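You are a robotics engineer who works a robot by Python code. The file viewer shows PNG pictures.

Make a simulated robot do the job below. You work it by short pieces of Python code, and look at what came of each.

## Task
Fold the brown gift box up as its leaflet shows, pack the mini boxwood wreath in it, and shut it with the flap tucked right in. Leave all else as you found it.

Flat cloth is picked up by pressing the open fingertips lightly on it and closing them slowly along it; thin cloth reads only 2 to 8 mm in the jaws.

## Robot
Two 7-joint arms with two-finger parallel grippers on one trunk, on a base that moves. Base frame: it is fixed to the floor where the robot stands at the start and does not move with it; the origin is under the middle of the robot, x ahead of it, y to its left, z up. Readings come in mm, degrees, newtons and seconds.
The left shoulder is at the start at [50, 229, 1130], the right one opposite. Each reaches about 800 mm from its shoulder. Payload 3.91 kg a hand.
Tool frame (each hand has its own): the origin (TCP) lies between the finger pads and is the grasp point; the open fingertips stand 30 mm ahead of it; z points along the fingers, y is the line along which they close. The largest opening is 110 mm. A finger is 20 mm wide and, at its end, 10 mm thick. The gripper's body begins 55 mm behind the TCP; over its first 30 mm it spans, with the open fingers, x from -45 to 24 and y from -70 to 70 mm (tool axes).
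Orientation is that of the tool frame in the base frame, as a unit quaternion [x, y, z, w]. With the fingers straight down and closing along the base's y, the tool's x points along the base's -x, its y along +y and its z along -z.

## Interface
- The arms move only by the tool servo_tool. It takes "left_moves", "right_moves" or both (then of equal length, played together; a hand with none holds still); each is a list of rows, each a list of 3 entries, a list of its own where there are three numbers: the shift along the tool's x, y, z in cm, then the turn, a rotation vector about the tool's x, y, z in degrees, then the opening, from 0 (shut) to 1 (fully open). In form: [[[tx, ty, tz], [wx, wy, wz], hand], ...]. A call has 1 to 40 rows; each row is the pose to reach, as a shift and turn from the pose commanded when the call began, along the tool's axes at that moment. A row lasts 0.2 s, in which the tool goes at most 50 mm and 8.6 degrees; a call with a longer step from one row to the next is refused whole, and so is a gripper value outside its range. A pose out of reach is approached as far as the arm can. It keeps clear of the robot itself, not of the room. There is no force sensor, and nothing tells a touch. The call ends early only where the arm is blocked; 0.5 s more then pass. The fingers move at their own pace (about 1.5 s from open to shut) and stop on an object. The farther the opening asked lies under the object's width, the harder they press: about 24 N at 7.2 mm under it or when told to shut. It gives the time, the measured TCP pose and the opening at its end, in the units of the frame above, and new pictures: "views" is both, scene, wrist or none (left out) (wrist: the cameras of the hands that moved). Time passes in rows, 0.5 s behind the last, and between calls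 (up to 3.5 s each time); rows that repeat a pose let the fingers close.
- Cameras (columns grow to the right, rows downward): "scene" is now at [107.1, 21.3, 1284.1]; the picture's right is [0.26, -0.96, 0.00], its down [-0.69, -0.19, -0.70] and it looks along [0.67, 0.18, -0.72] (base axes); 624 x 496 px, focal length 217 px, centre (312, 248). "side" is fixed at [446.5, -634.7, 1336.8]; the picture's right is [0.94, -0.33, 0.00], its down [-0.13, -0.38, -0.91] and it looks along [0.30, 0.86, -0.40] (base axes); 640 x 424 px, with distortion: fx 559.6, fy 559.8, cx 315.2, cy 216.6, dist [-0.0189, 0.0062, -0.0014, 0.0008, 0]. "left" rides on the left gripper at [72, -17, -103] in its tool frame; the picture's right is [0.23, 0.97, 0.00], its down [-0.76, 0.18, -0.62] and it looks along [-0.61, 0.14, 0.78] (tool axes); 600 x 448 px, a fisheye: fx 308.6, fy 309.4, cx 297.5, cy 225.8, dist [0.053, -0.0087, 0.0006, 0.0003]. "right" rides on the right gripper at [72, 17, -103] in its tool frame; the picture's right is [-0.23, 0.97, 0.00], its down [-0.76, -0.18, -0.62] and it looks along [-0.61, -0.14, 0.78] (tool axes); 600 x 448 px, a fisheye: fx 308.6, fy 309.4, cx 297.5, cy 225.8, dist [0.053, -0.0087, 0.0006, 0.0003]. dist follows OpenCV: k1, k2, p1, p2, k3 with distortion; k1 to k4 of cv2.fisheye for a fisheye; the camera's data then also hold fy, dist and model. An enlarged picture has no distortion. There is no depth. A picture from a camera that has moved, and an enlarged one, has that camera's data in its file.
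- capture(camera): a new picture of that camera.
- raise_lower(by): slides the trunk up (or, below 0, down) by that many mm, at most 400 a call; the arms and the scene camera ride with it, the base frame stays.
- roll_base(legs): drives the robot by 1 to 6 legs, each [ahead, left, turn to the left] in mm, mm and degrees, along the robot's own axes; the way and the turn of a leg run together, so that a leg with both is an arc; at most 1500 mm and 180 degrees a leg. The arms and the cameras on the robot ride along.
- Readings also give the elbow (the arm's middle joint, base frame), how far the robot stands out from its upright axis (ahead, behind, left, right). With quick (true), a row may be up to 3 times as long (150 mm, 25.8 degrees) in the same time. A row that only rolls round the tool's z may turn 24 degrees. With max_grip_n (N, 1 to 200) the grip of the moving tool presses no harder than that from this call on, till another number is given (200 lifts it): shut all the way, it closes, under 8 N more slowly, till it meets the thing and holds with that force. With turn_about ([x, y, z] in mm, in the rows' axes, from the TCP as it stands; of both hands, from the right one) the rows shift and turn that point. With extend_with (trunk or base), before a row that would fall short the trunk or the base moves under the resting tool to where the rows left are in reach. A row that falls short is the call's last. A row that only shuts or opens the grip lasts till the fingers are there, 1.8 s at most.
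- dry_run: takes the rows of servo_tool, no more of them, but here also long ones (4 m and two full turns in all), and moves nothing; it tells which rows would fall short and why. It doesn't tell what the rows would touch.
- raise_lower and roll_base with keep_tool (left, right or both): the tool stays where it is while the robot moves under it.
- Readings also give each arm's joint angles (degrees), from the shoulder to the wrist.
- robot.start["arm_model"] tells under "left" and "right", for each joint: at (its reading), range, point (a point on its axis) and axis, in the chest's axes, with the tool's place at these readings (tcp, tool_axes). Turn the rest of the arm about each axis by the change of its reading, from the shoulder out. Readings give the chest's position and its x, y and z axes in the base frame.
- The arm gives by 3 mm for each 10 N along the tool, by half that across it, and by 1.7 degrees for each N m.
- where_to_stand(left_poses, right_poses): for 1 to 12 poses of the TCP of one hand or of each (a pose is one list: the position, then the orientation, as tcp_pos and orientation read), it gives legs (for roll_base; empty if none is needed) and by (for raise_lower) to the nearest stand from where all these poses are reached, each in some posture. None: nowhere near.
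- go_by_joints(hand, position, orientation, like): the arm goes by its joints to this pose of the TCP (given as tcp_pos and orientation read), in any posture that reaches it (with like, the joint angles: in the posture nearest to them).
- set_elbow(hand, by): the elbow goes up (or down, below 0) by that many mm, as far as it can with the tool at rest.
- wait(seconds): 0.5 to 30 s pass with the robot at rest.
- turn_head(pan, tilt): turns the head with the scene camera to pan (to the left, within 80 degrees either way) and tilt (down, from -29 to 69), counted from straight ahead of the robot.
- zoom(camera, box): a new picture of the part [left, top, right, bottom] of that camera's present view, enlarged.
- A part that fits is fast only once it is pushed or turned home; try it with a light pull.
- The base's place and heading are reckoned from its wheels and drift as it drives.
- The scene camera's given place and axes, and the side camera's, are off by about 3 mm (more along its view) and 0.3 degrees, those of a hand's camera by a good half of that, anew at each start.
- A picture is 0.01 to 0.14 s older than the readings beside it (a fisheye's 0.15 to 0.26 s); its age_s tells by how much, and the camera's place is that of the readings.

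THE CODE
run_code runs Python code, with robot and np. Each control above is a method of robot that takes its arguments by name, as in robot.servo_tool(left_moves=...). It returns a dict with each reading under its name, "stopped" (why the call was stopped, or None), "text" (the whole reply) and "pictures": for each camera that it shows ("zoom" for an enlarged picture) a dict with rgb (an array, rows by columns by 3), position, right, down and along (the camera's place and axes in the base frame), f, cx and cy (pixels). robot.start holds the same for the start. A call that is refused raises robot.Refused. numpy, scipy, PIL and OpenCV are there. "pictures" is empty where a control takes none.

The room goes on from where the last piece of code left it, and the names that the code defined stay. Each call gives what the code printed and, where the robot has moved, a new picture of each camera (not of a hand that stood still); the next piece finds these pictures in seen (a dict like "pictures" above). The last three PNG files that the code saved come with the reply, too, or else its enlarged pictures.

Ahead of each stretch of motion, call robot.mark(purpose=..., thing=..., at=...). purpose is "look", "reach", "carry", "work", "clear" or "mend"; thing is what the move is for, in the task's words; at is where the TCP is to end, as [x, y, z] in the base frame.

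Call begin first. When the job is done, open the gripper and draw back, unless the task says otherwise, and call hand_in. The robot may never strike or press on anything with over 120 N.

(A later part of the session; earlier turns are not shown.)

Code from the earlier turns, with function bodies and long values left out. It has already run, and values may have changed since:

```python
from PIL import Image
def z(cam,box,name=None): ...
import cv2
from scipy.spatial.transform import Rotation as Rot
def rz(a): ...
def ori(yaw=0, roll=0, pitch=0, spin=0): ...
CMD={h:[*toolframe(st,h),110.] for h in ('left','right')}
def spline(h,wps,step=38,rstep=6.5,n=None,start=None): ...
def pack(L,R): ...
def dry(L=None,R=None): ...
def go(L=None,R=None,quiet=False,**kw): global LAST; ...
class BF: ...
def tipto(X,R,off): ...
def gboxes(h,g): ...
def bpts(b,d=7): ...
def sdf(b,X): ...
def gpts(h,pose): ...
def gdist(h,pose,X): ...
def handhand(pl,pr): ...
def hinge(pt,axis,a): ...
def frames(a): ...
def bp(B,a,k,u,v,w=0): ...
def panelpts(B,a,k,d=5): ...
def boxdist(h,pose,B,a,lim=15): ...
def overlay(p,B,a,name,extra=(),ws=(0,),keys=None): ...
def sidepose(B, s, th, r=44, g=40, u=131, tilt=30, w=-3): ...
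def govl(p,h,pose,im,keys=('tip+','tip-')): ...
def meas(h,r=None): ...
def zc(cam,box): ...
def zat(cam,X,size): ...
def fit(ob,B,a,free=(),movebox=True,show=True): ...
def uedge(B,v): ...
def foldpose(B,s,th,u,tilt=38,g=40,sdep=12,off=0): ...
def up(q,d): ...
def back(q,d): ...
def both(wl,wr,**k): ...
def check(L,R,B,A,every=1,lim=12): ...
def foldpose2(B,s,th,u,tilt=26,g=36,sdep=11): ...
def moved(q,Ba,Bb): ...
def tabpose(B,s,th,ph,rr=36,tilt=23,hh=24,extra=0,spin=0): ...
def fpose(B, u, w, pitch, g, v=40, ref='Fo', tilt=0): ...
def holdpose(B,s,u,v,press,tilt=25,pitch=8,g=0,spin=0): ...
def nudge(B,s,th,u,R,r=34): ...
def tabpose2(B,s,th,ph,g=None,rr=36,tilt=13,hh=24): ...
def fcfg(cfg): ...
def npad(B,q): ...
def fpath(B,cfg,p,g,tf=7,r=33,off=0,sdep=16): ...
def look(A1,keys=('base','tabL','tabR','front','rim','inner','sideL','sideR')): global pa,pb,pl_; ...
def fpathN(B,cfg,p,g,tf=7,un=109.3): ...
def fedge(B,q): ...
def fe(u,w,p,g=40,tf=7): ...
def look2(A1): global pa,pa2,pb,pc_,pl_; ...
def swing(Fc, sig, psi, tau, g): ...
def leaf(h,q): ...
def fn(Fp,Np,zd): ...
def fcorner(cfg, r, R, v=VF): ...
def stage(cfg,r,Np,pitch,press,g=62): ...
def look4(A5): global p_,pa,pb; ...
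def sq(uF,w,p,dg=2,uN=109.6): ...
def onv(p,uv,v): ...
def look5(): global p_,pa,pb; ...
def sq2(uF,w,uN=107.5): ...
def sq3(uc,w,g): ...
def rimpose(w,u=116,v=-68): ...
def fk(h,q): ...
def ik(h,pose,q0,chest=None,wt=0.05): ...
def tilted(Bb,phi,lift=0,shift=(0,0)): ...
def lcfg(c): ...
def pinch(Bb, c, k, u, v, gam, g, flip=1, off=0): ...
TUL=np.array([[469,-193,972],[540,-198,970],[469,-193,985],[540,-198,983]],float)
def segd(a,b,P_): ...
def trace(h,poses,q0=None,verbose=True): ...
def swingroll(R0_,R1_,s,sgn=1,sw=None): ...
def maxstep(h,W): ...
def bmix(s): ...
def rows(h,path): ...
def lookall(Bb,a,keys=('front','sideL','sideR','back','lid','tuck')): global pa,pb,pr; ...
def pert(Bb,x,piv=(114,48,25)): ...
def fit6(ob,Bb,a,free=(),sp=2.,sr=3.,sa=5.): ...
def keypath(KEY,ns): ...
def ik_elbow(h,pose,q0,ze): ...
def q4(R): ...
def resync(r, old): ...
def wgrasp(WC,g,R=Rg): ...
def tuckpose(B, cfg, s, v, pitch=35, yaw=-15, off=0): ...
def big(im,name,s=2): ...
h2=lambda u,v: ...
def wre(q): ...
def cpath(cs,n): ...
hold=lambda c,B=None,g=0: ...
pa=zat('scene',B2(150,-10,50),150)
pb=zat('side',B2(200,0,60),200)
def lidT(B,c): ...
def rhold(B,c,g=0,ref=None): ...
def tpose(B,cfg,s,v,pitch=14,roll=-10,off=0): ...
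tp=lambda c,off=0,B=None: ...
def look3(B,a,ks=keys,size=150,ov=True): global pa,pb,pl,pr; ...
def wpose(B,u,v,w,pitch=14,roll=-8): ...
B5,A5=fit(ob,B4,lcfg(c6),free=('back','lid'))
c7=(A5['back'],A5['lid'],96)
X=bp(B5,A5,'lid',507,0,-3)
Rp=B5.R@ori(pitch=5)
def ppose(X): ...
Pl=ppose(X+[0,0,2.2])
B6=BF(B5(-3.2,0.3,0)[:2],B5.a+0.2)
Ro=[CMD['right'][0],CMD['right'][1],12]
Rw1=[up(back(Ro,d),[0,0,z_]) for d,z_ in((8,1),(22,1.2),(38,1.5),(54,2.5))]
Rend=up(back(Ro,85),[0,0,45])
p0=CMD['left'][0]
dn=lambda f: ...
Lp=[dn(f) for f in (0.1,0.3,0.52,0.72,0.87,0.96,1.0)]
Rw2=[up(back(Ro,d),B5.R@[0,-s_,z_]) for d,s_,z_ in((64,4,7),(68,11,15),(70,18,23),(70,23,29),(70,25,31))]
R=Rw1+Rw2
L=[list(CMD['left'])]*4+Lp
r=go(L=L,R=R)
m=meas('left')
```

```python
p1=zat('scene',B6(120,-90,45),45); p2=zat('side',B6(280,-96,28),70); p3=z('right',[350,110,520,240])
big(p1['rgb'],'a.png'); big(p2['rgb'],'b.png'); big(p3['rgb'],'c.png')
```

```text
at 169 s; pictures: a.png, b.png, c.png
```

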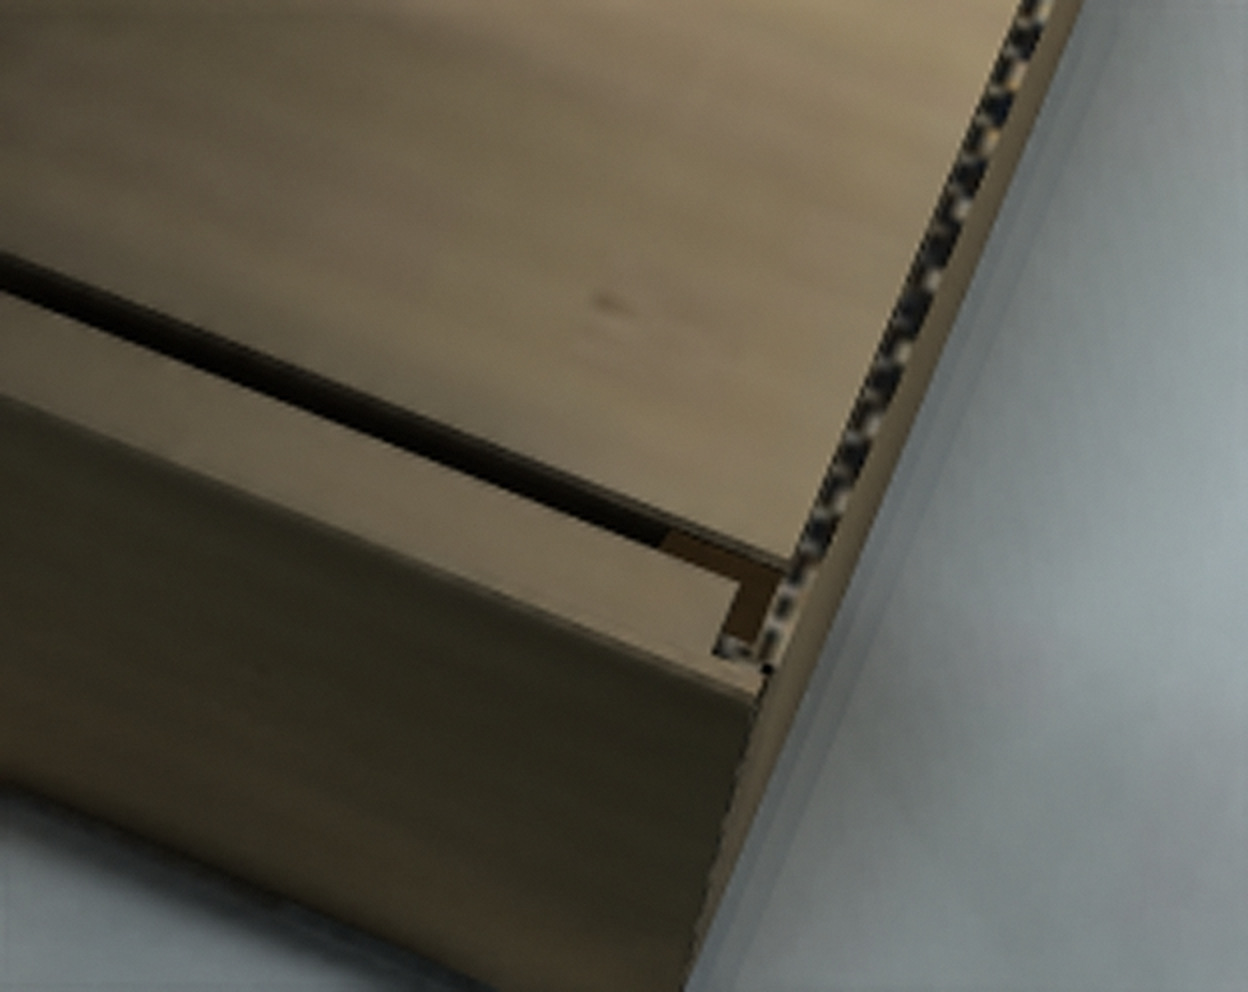

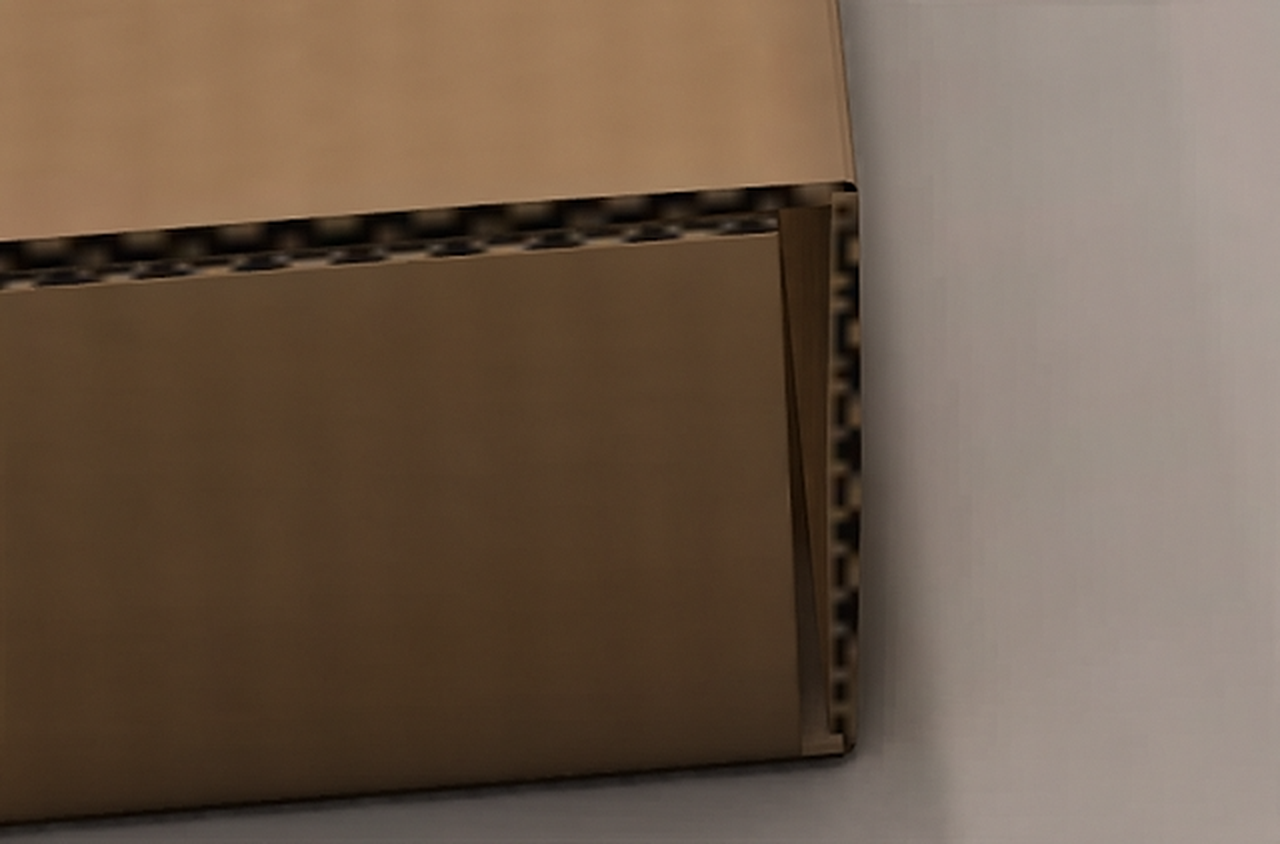

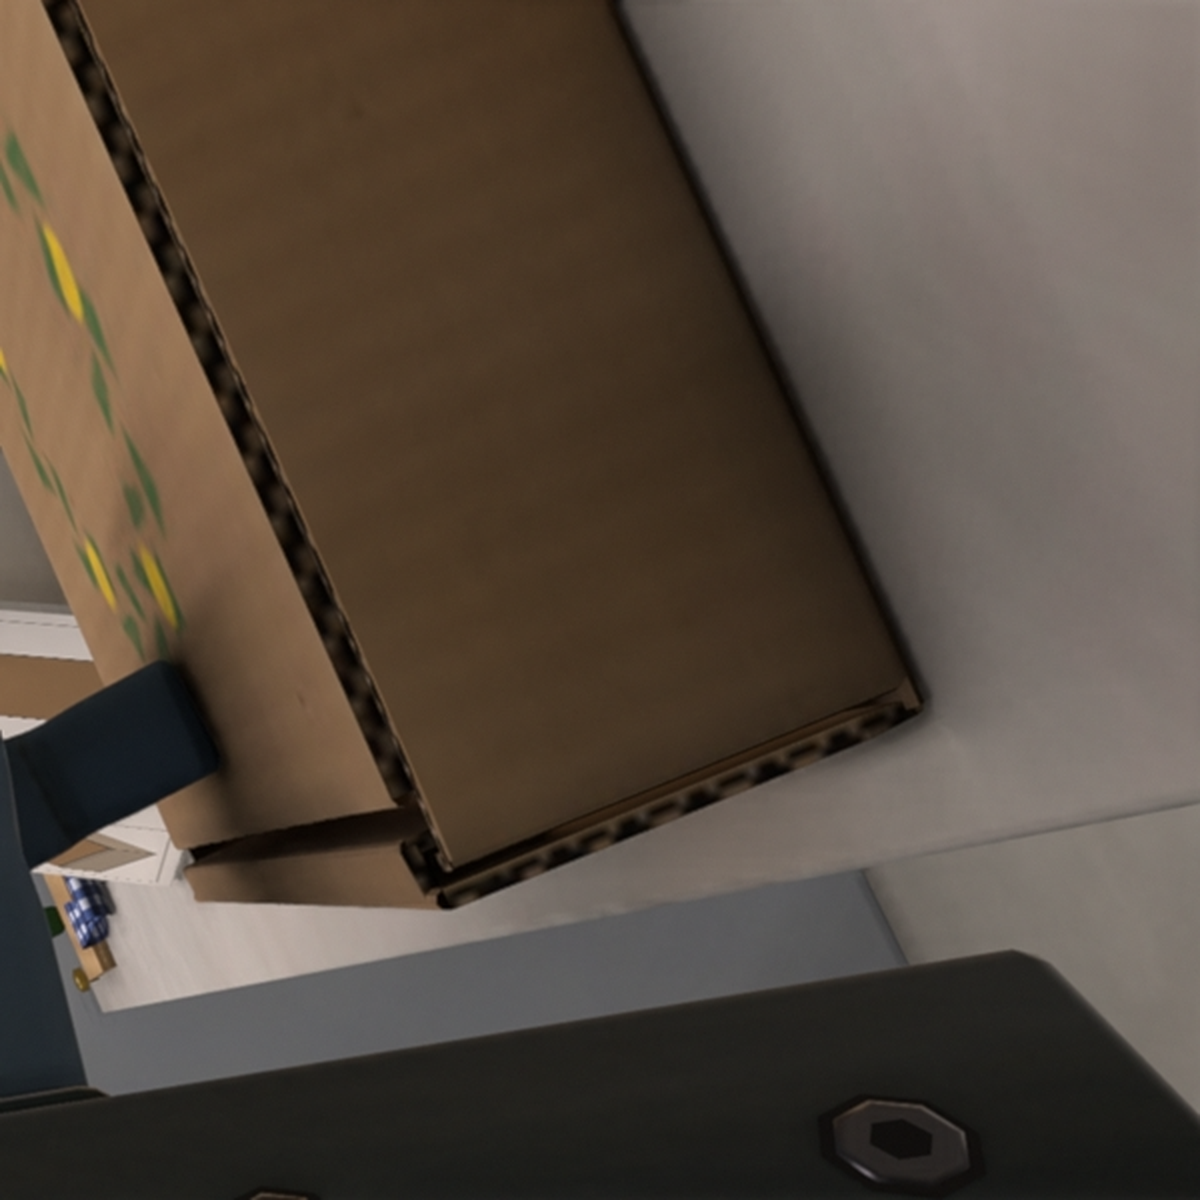

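```python
p0=CMD['left']
Lend=[np.array([415,235,1035.]),ori(yaw=-8,pitch=12),70]
L=[up(p0,[0,0,2.5]),up(p0,[0,0,8])]; L=L+spline('left',[[p0[0]+[-3,3,40],p0[1],15],Lend],start=L[-1],step=30)
pr0=CMD['right']; wr=pr0[0]-pr0[1][:,2]*190
ax=np.cross(pr0[1][:,2],[0,0,1.]); ax/=np.linalg.norm(ax)
Rn=rz(-12)@Rot.from_rotvec(ax*np.radians(18)).as_matrix()@pr0[1]
Rend=[wr+[8,-8,12]+Rn[:,2]*190,Rn,70]
R=spline('right',[Rend],n=len(L))
Ac=lcfg((88,92,88))
print(Rend[0],boxdist('right',Rend,B6,Ac,200),boxdist('left',Lend,B6,Ac,200),leaf('left',Lend),[handhand(l,r_)[0] for l,r_ in zip(L,R)])
trace('right',[Rend]); trace('left',[Lend]); dry(L,R)
```

```text
[ 463.79  -37.33 1040.86] {'base': (165.9, 'body'), 'sideR': (123.8, 'tip+'), 'tabR': (134.2, 'rail'), 'front': (132.2, 'rail'), 'rim': (134.0, 'rail'), 'inner': (134.7, 'rail'), 'back': (155.1, 'tip+'), 'lid': (121.5, 'tip+'), 'tuck': (140.8, 'rail')} {'base': (154.6, 'tip-'), 'sideL': (107.6, 'tip+'), 'sideR': (149.2, 'tip-'), 'tabL': (107.2, 'tip+'), 'tabR': (126.0, 'tip-'), 'front': (102.4, 'tip-'), 'rim': (101.3, 'tip-'), 'inner': (103.4, 'tip-'), 'lid': (104.3, 'tip-'), 'tuck': (105.3, 'tip-')} 157.5 [78.1, 80.3, 84.9, 95.1, 110.3, 133.0, 162.7, 191.5, 201.6]
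[  84   60 -118  141  -51  -63   37] e 0.0 elbow [ 267. -411. 1108.] wrist [ 302. -130. 1007.] tulip 25
[106  50 -89 129  95 -90  71] e 0.0 elbow [ 302.  531. 1195.] wrist [ 376.  240. 1221.] tulip 365
every row is in reach
at 169 s; pictures: scene, side
```

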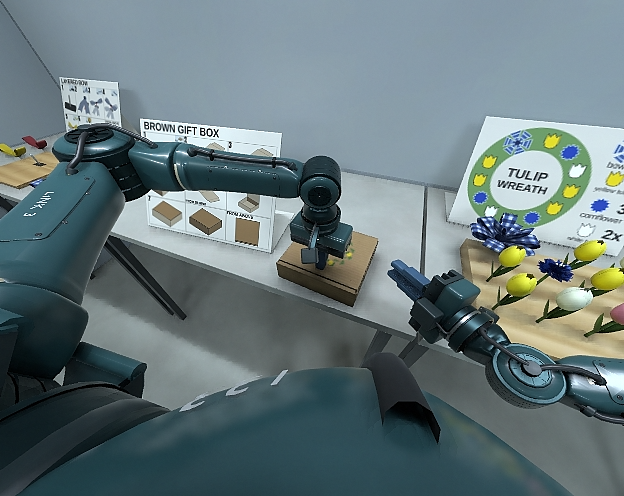

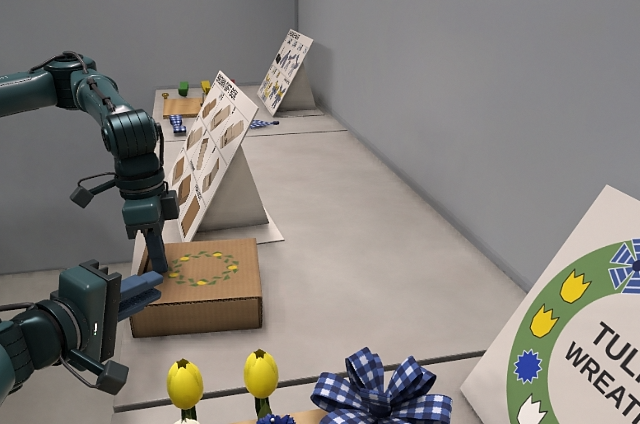

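```python
Rn=Rot.from_rotvec(ax*np.radians(18)).as_matrix()@pr0[1]
Rend=[wr+[6,-2,12]+Rn[:,2]*190,Rn,70]
R=spline('right',[Rend],n=len(L))
cl=min(gdist('right',r_,TUL)[0]-18 for r_ in R); hh=min(handhand(l,r_)[0] for l,r_ in zip(L,R))
d=robot.dry_run(**pack(L,R)); print(cl,hh,d['text'],boxdist('right',Rend,B6,Ac,120))
if cl>45 and hh>50 and 'every row' in d['text']:
    robot.mark(purpose='clear',thing='brown gift box',at=Lend[0].round().tolist())
    r=go(L=L,R=R)
    look3(B6,Ac,ks=('front','sideR','back','lid'),ov=False)
```

```text
49.400000000000006 74.5 every row is in reach {'sideR': (107.2, 'fin+'), 'tabR': (110.9, 'fin+'), 'front': (108.3, 'fin+'), 'rim': (107.7, 'fin+'), 'inner': (108.6, 'fin+'), 'lid': (104.4, 'fin+'), 'tuck': (112.0, 'fin+')}
left pos [ 413.1  233.2 1033.3] err [-1.9 -1.8 -1.7] rot err [ 0.38  0.   -0.03] gap 69.5 q [106.4, 49.2, -88.9, 128.6, 95.3, -90.4, 71.1] elbow [302.0, 526.7, 1192.2]
right pos [ 439.5    0.6 1040.8] err [ 0.62  0.27 -0.06] rot err [ 0.11 -0.34  0.28] gap 70.1 q [83.5, 58.9, -117.2, 141.4, -56.8, -53.1, 40.7] elbow [272.8, -409.1, 1102.8]
t 172.0 stopped None chest [47.3, 75.1, 1130.0]
at 172 s; pictures: scene, right, left, side, a.png, b.png, c.png
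```

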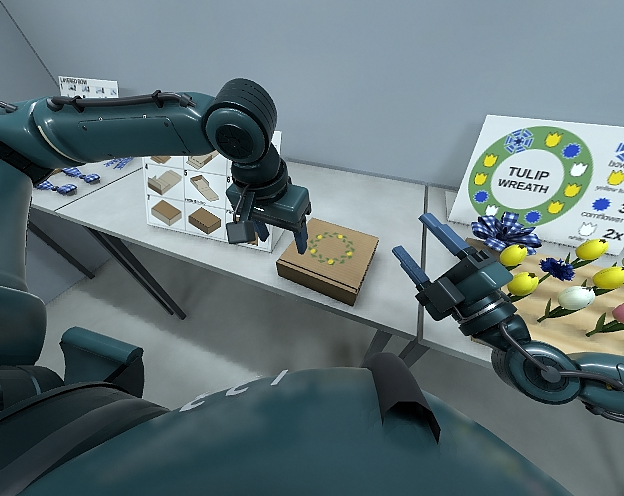

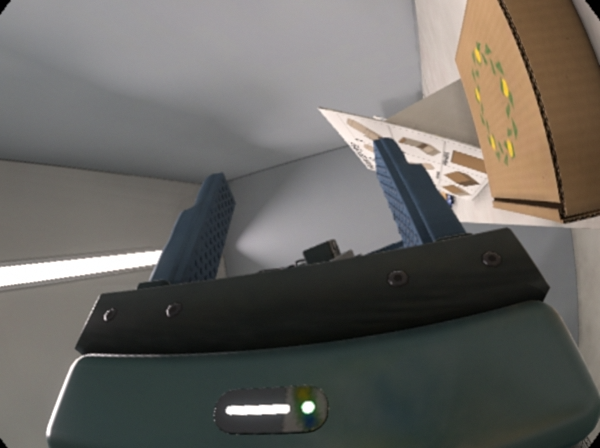

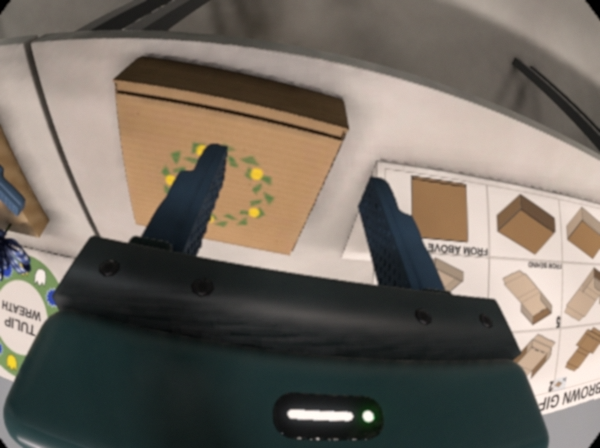

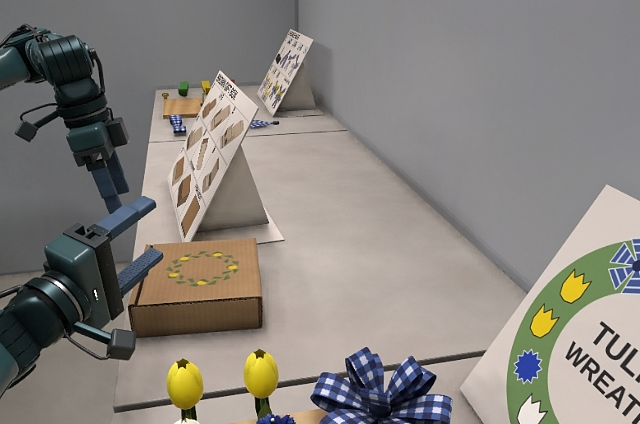

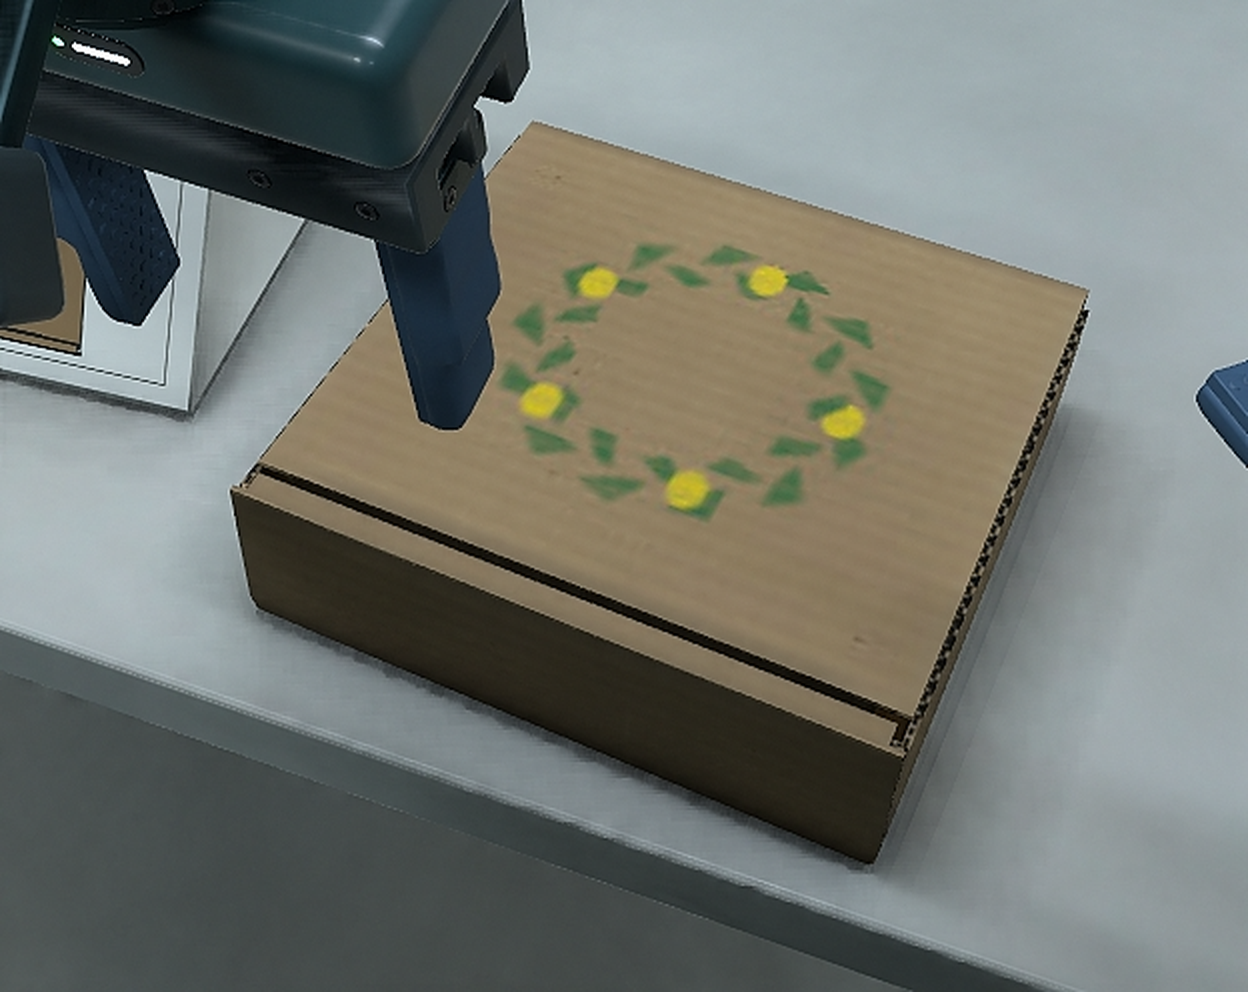

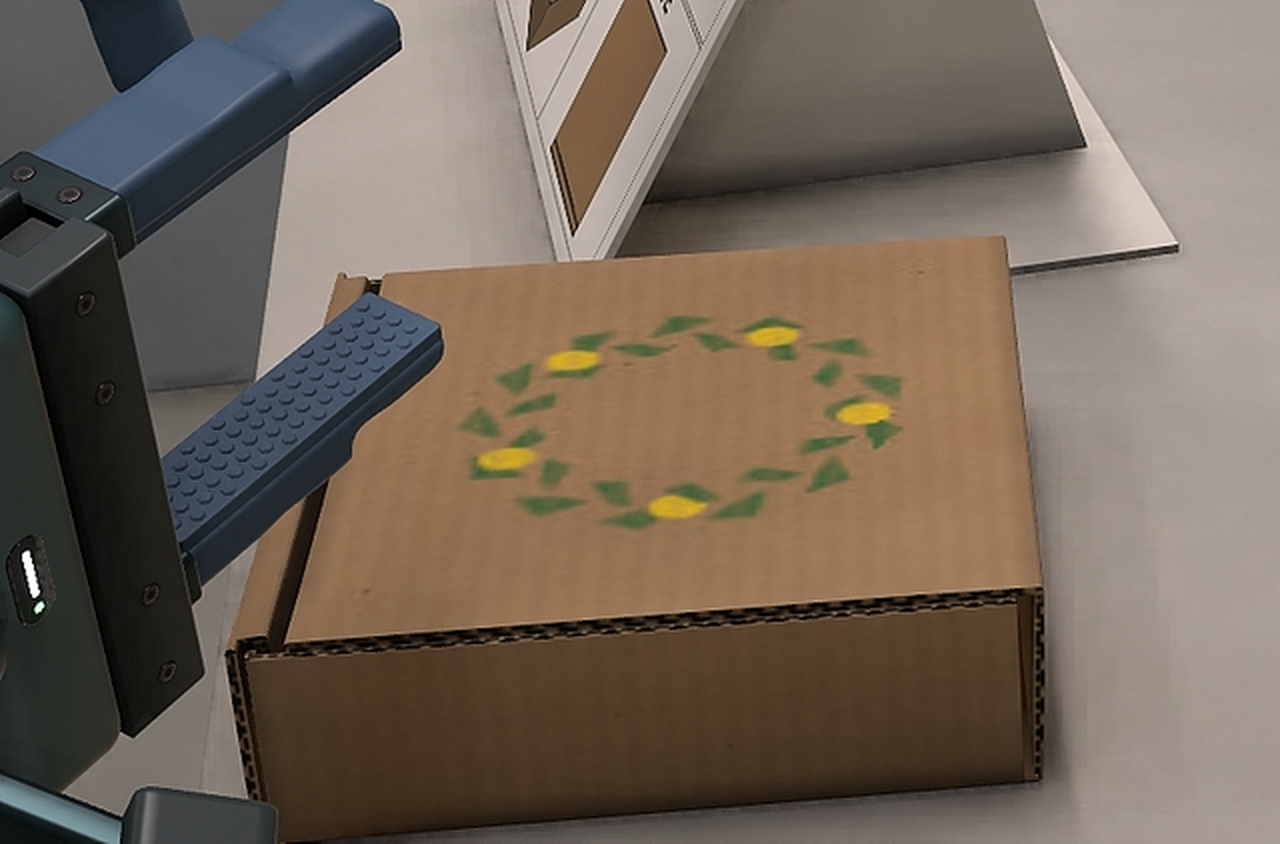

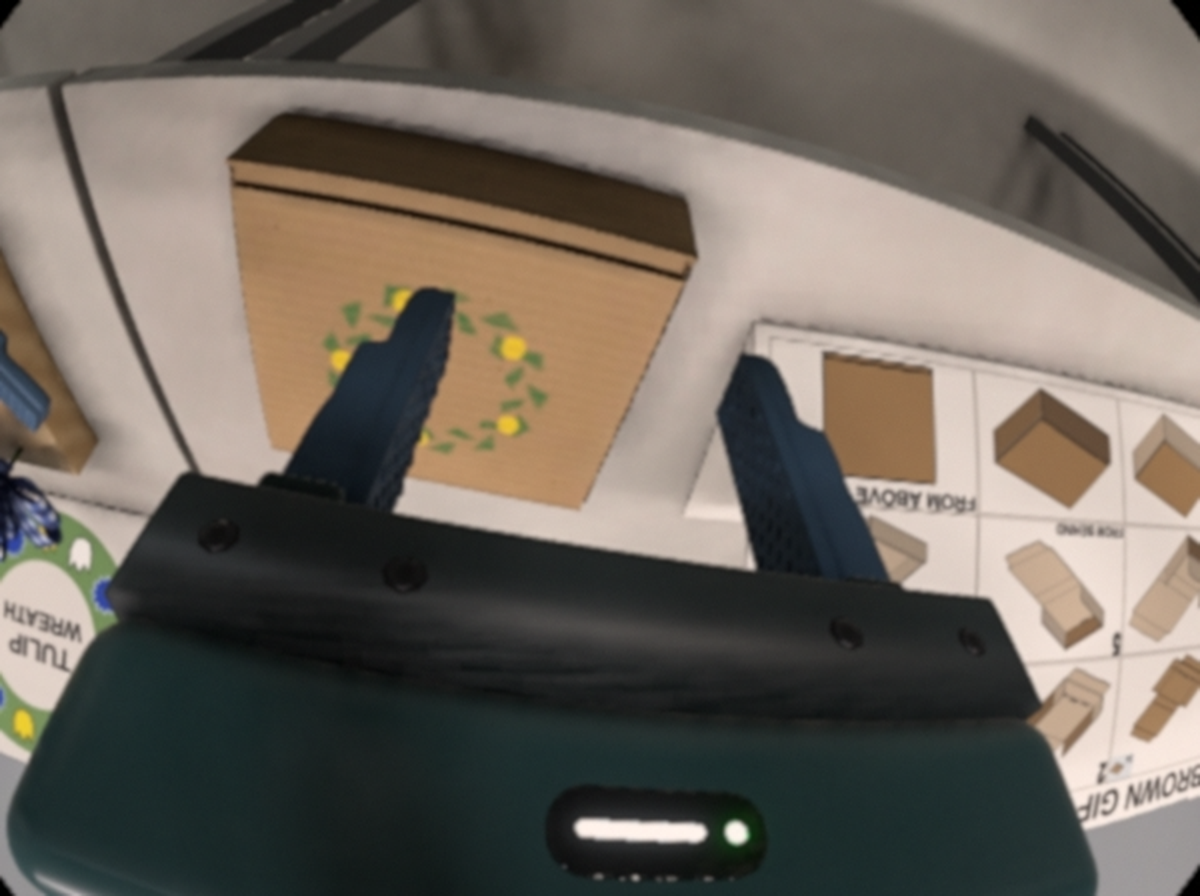

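```python
ob=[(pa,h2(231,489),('front',55.0,97,-3)),(pa,h2(258,606),('front',111,97,-3)),(pa,h2(874,863),('front',111,-97,-3)),(pa,h2(904,755),('front',55.0,-97,-3)),(pa,h2(1088,290),('lid',346,-96.2,-3)),(pa,h2(533,122),('lid',346,96.2,-3)),(pa,h2(912,714),('lid',520.6,-96.2,-3)),(pa,h2(259,463),('lid',520.6,96.2,-3)),
    (pb,h2(385,274),('lid',520.6,96.2,-3)),(pb,h2(1004,236),('lid',346,96.2,-3)),(pb,h2(1042,588),('lid',346,-96.2,-3)),(pb,h2(284,643),('lid',520.6,-96.2,-3)),(pb,h2(1017,603),('sideR',290,-147.3,-3)),(pb,h2(1041,780),('back',292,-96.2,-3)),(pb,h2(226,651),('front',55,-97,-3))]
B7,A7=fit(ob,B6,Ac,free=('back','lid','front'))
before=pb['rgb'].astype(float)
r=robot.wait(seconds=4)
pb2=zat('side',B6(200,0,50),210)
g=lambda a:cv2.GaussianBlur(cv2.cvtColor(a.astype(np.uint8),cv2.COLOR_RGB2GRAY).astype(np.float32),(0,0),1)
print('lid shift px',cv2.phaseCorrelate(g(before)[150:340,200:400],g(pb2['rgb'])[150:340,200:400]))
s0=robot.start['pictures']['side']['rgb']; s1=robot.capture(camera='side')['pictures']['side']['rgb']
Image.fromarray(np.vstack([s0,s1])).resize((960,1272)).save('a.png'); big(pb2['rgb'],'b.png')
```

```text
B [325.46 196.27 852.8 ] -10.53 {'sideL': 87.5, 'sideR': 89.0, 'tabL': 90.0, 'tabR': 90.0, 'front': 88.9, 'rim': 88.0, 'inner': 92.0, 'back': 89.4, 'lid': 91.1, 'tuck': 88.0} res mm [ 0.1  0.  -0.5  0.9  0.   1.2 -0.3 -0.   1.  -1.2 -0.1 -1.4  0.7  1.2 -0.2  0.2 -0.2 -0.6  0.3 -1.3 -0.5 -1.3 -0.5 -0.2  0.7  1.2  1.4  0.7 -0.2
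 -2.1]
lid shift px ((-0.07808561641130041, -0.004435920170351437), 0.9872856249411901)
at 176 s; pictures: scene, side, a.png, b.png
```

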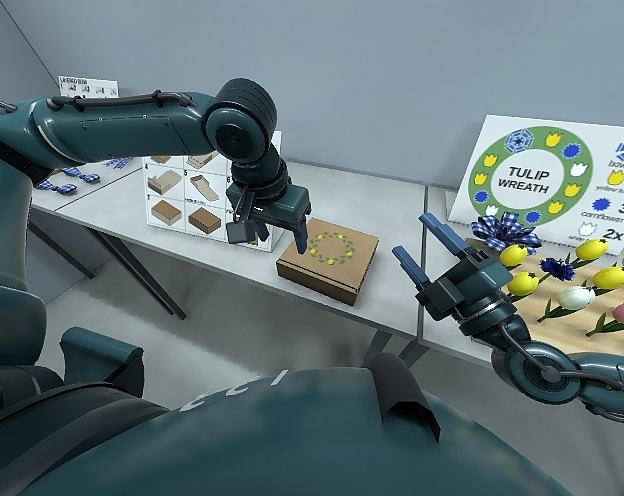

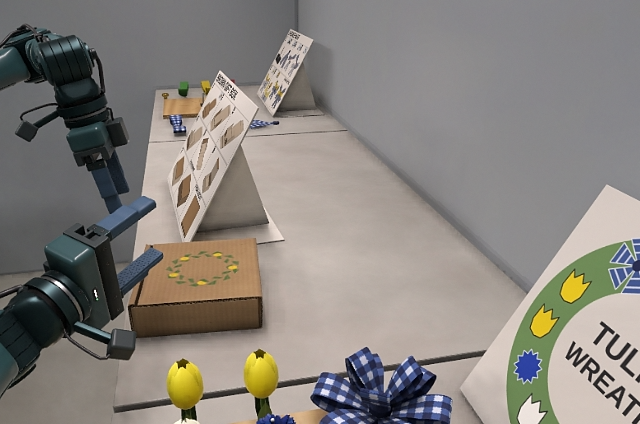

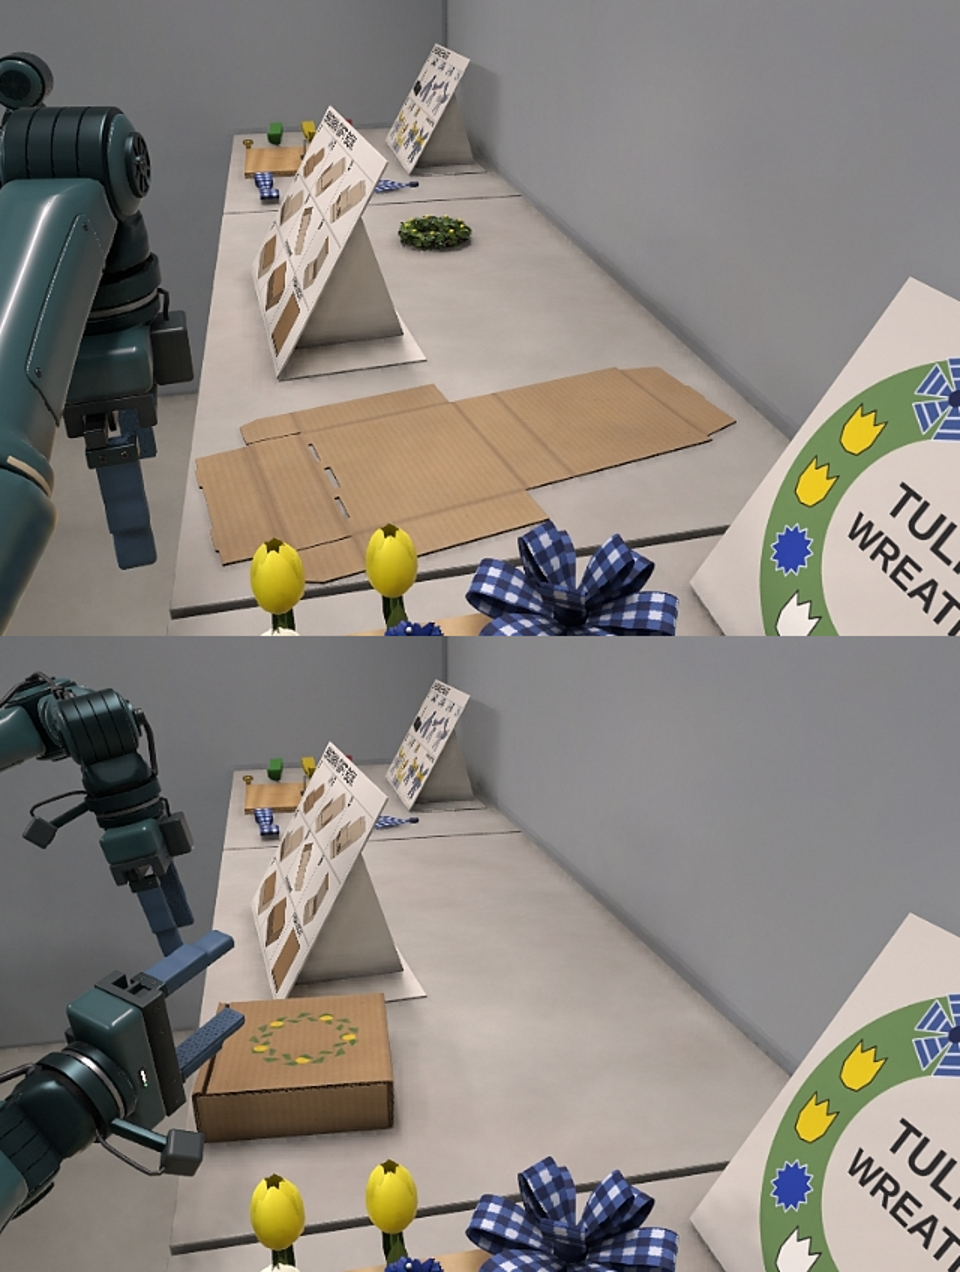

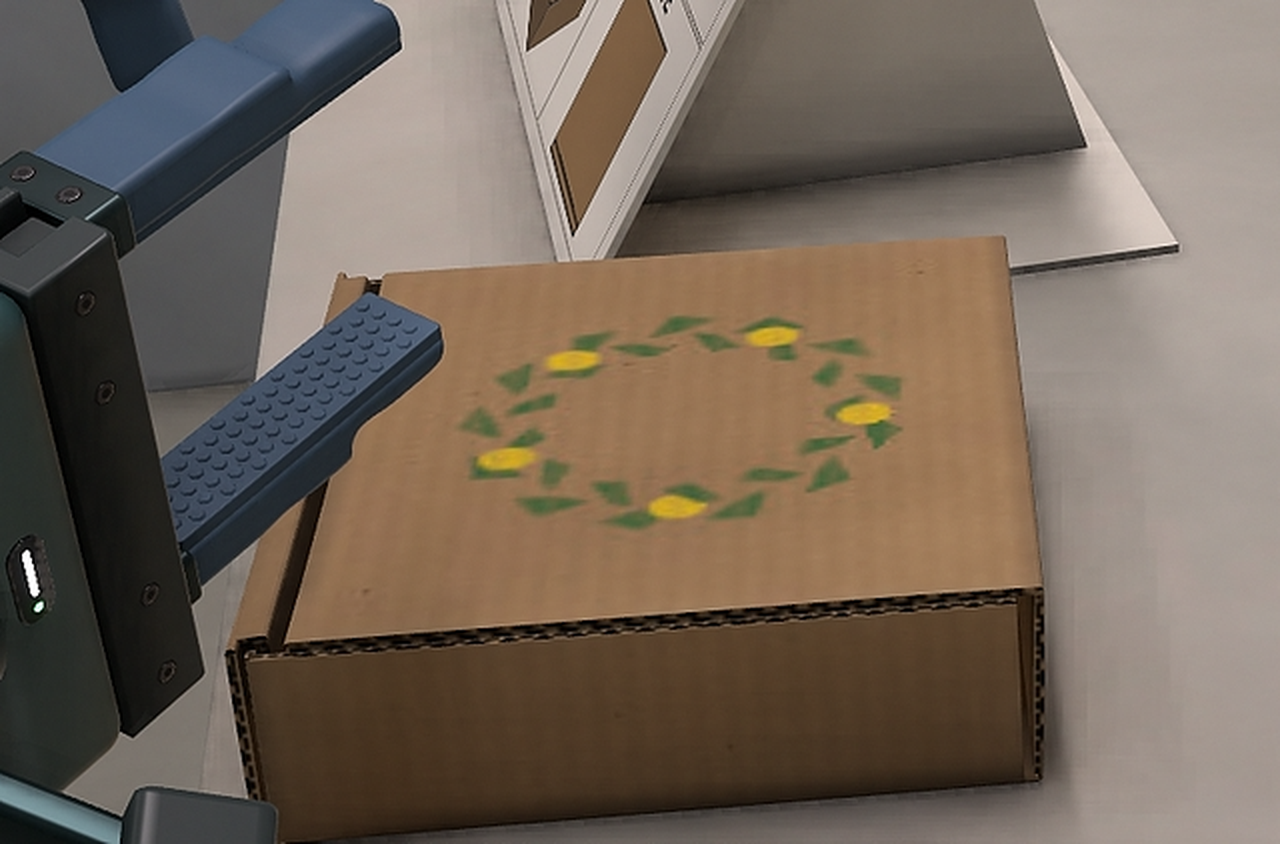

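Request:
hand_in()

```text
Handed in.
```

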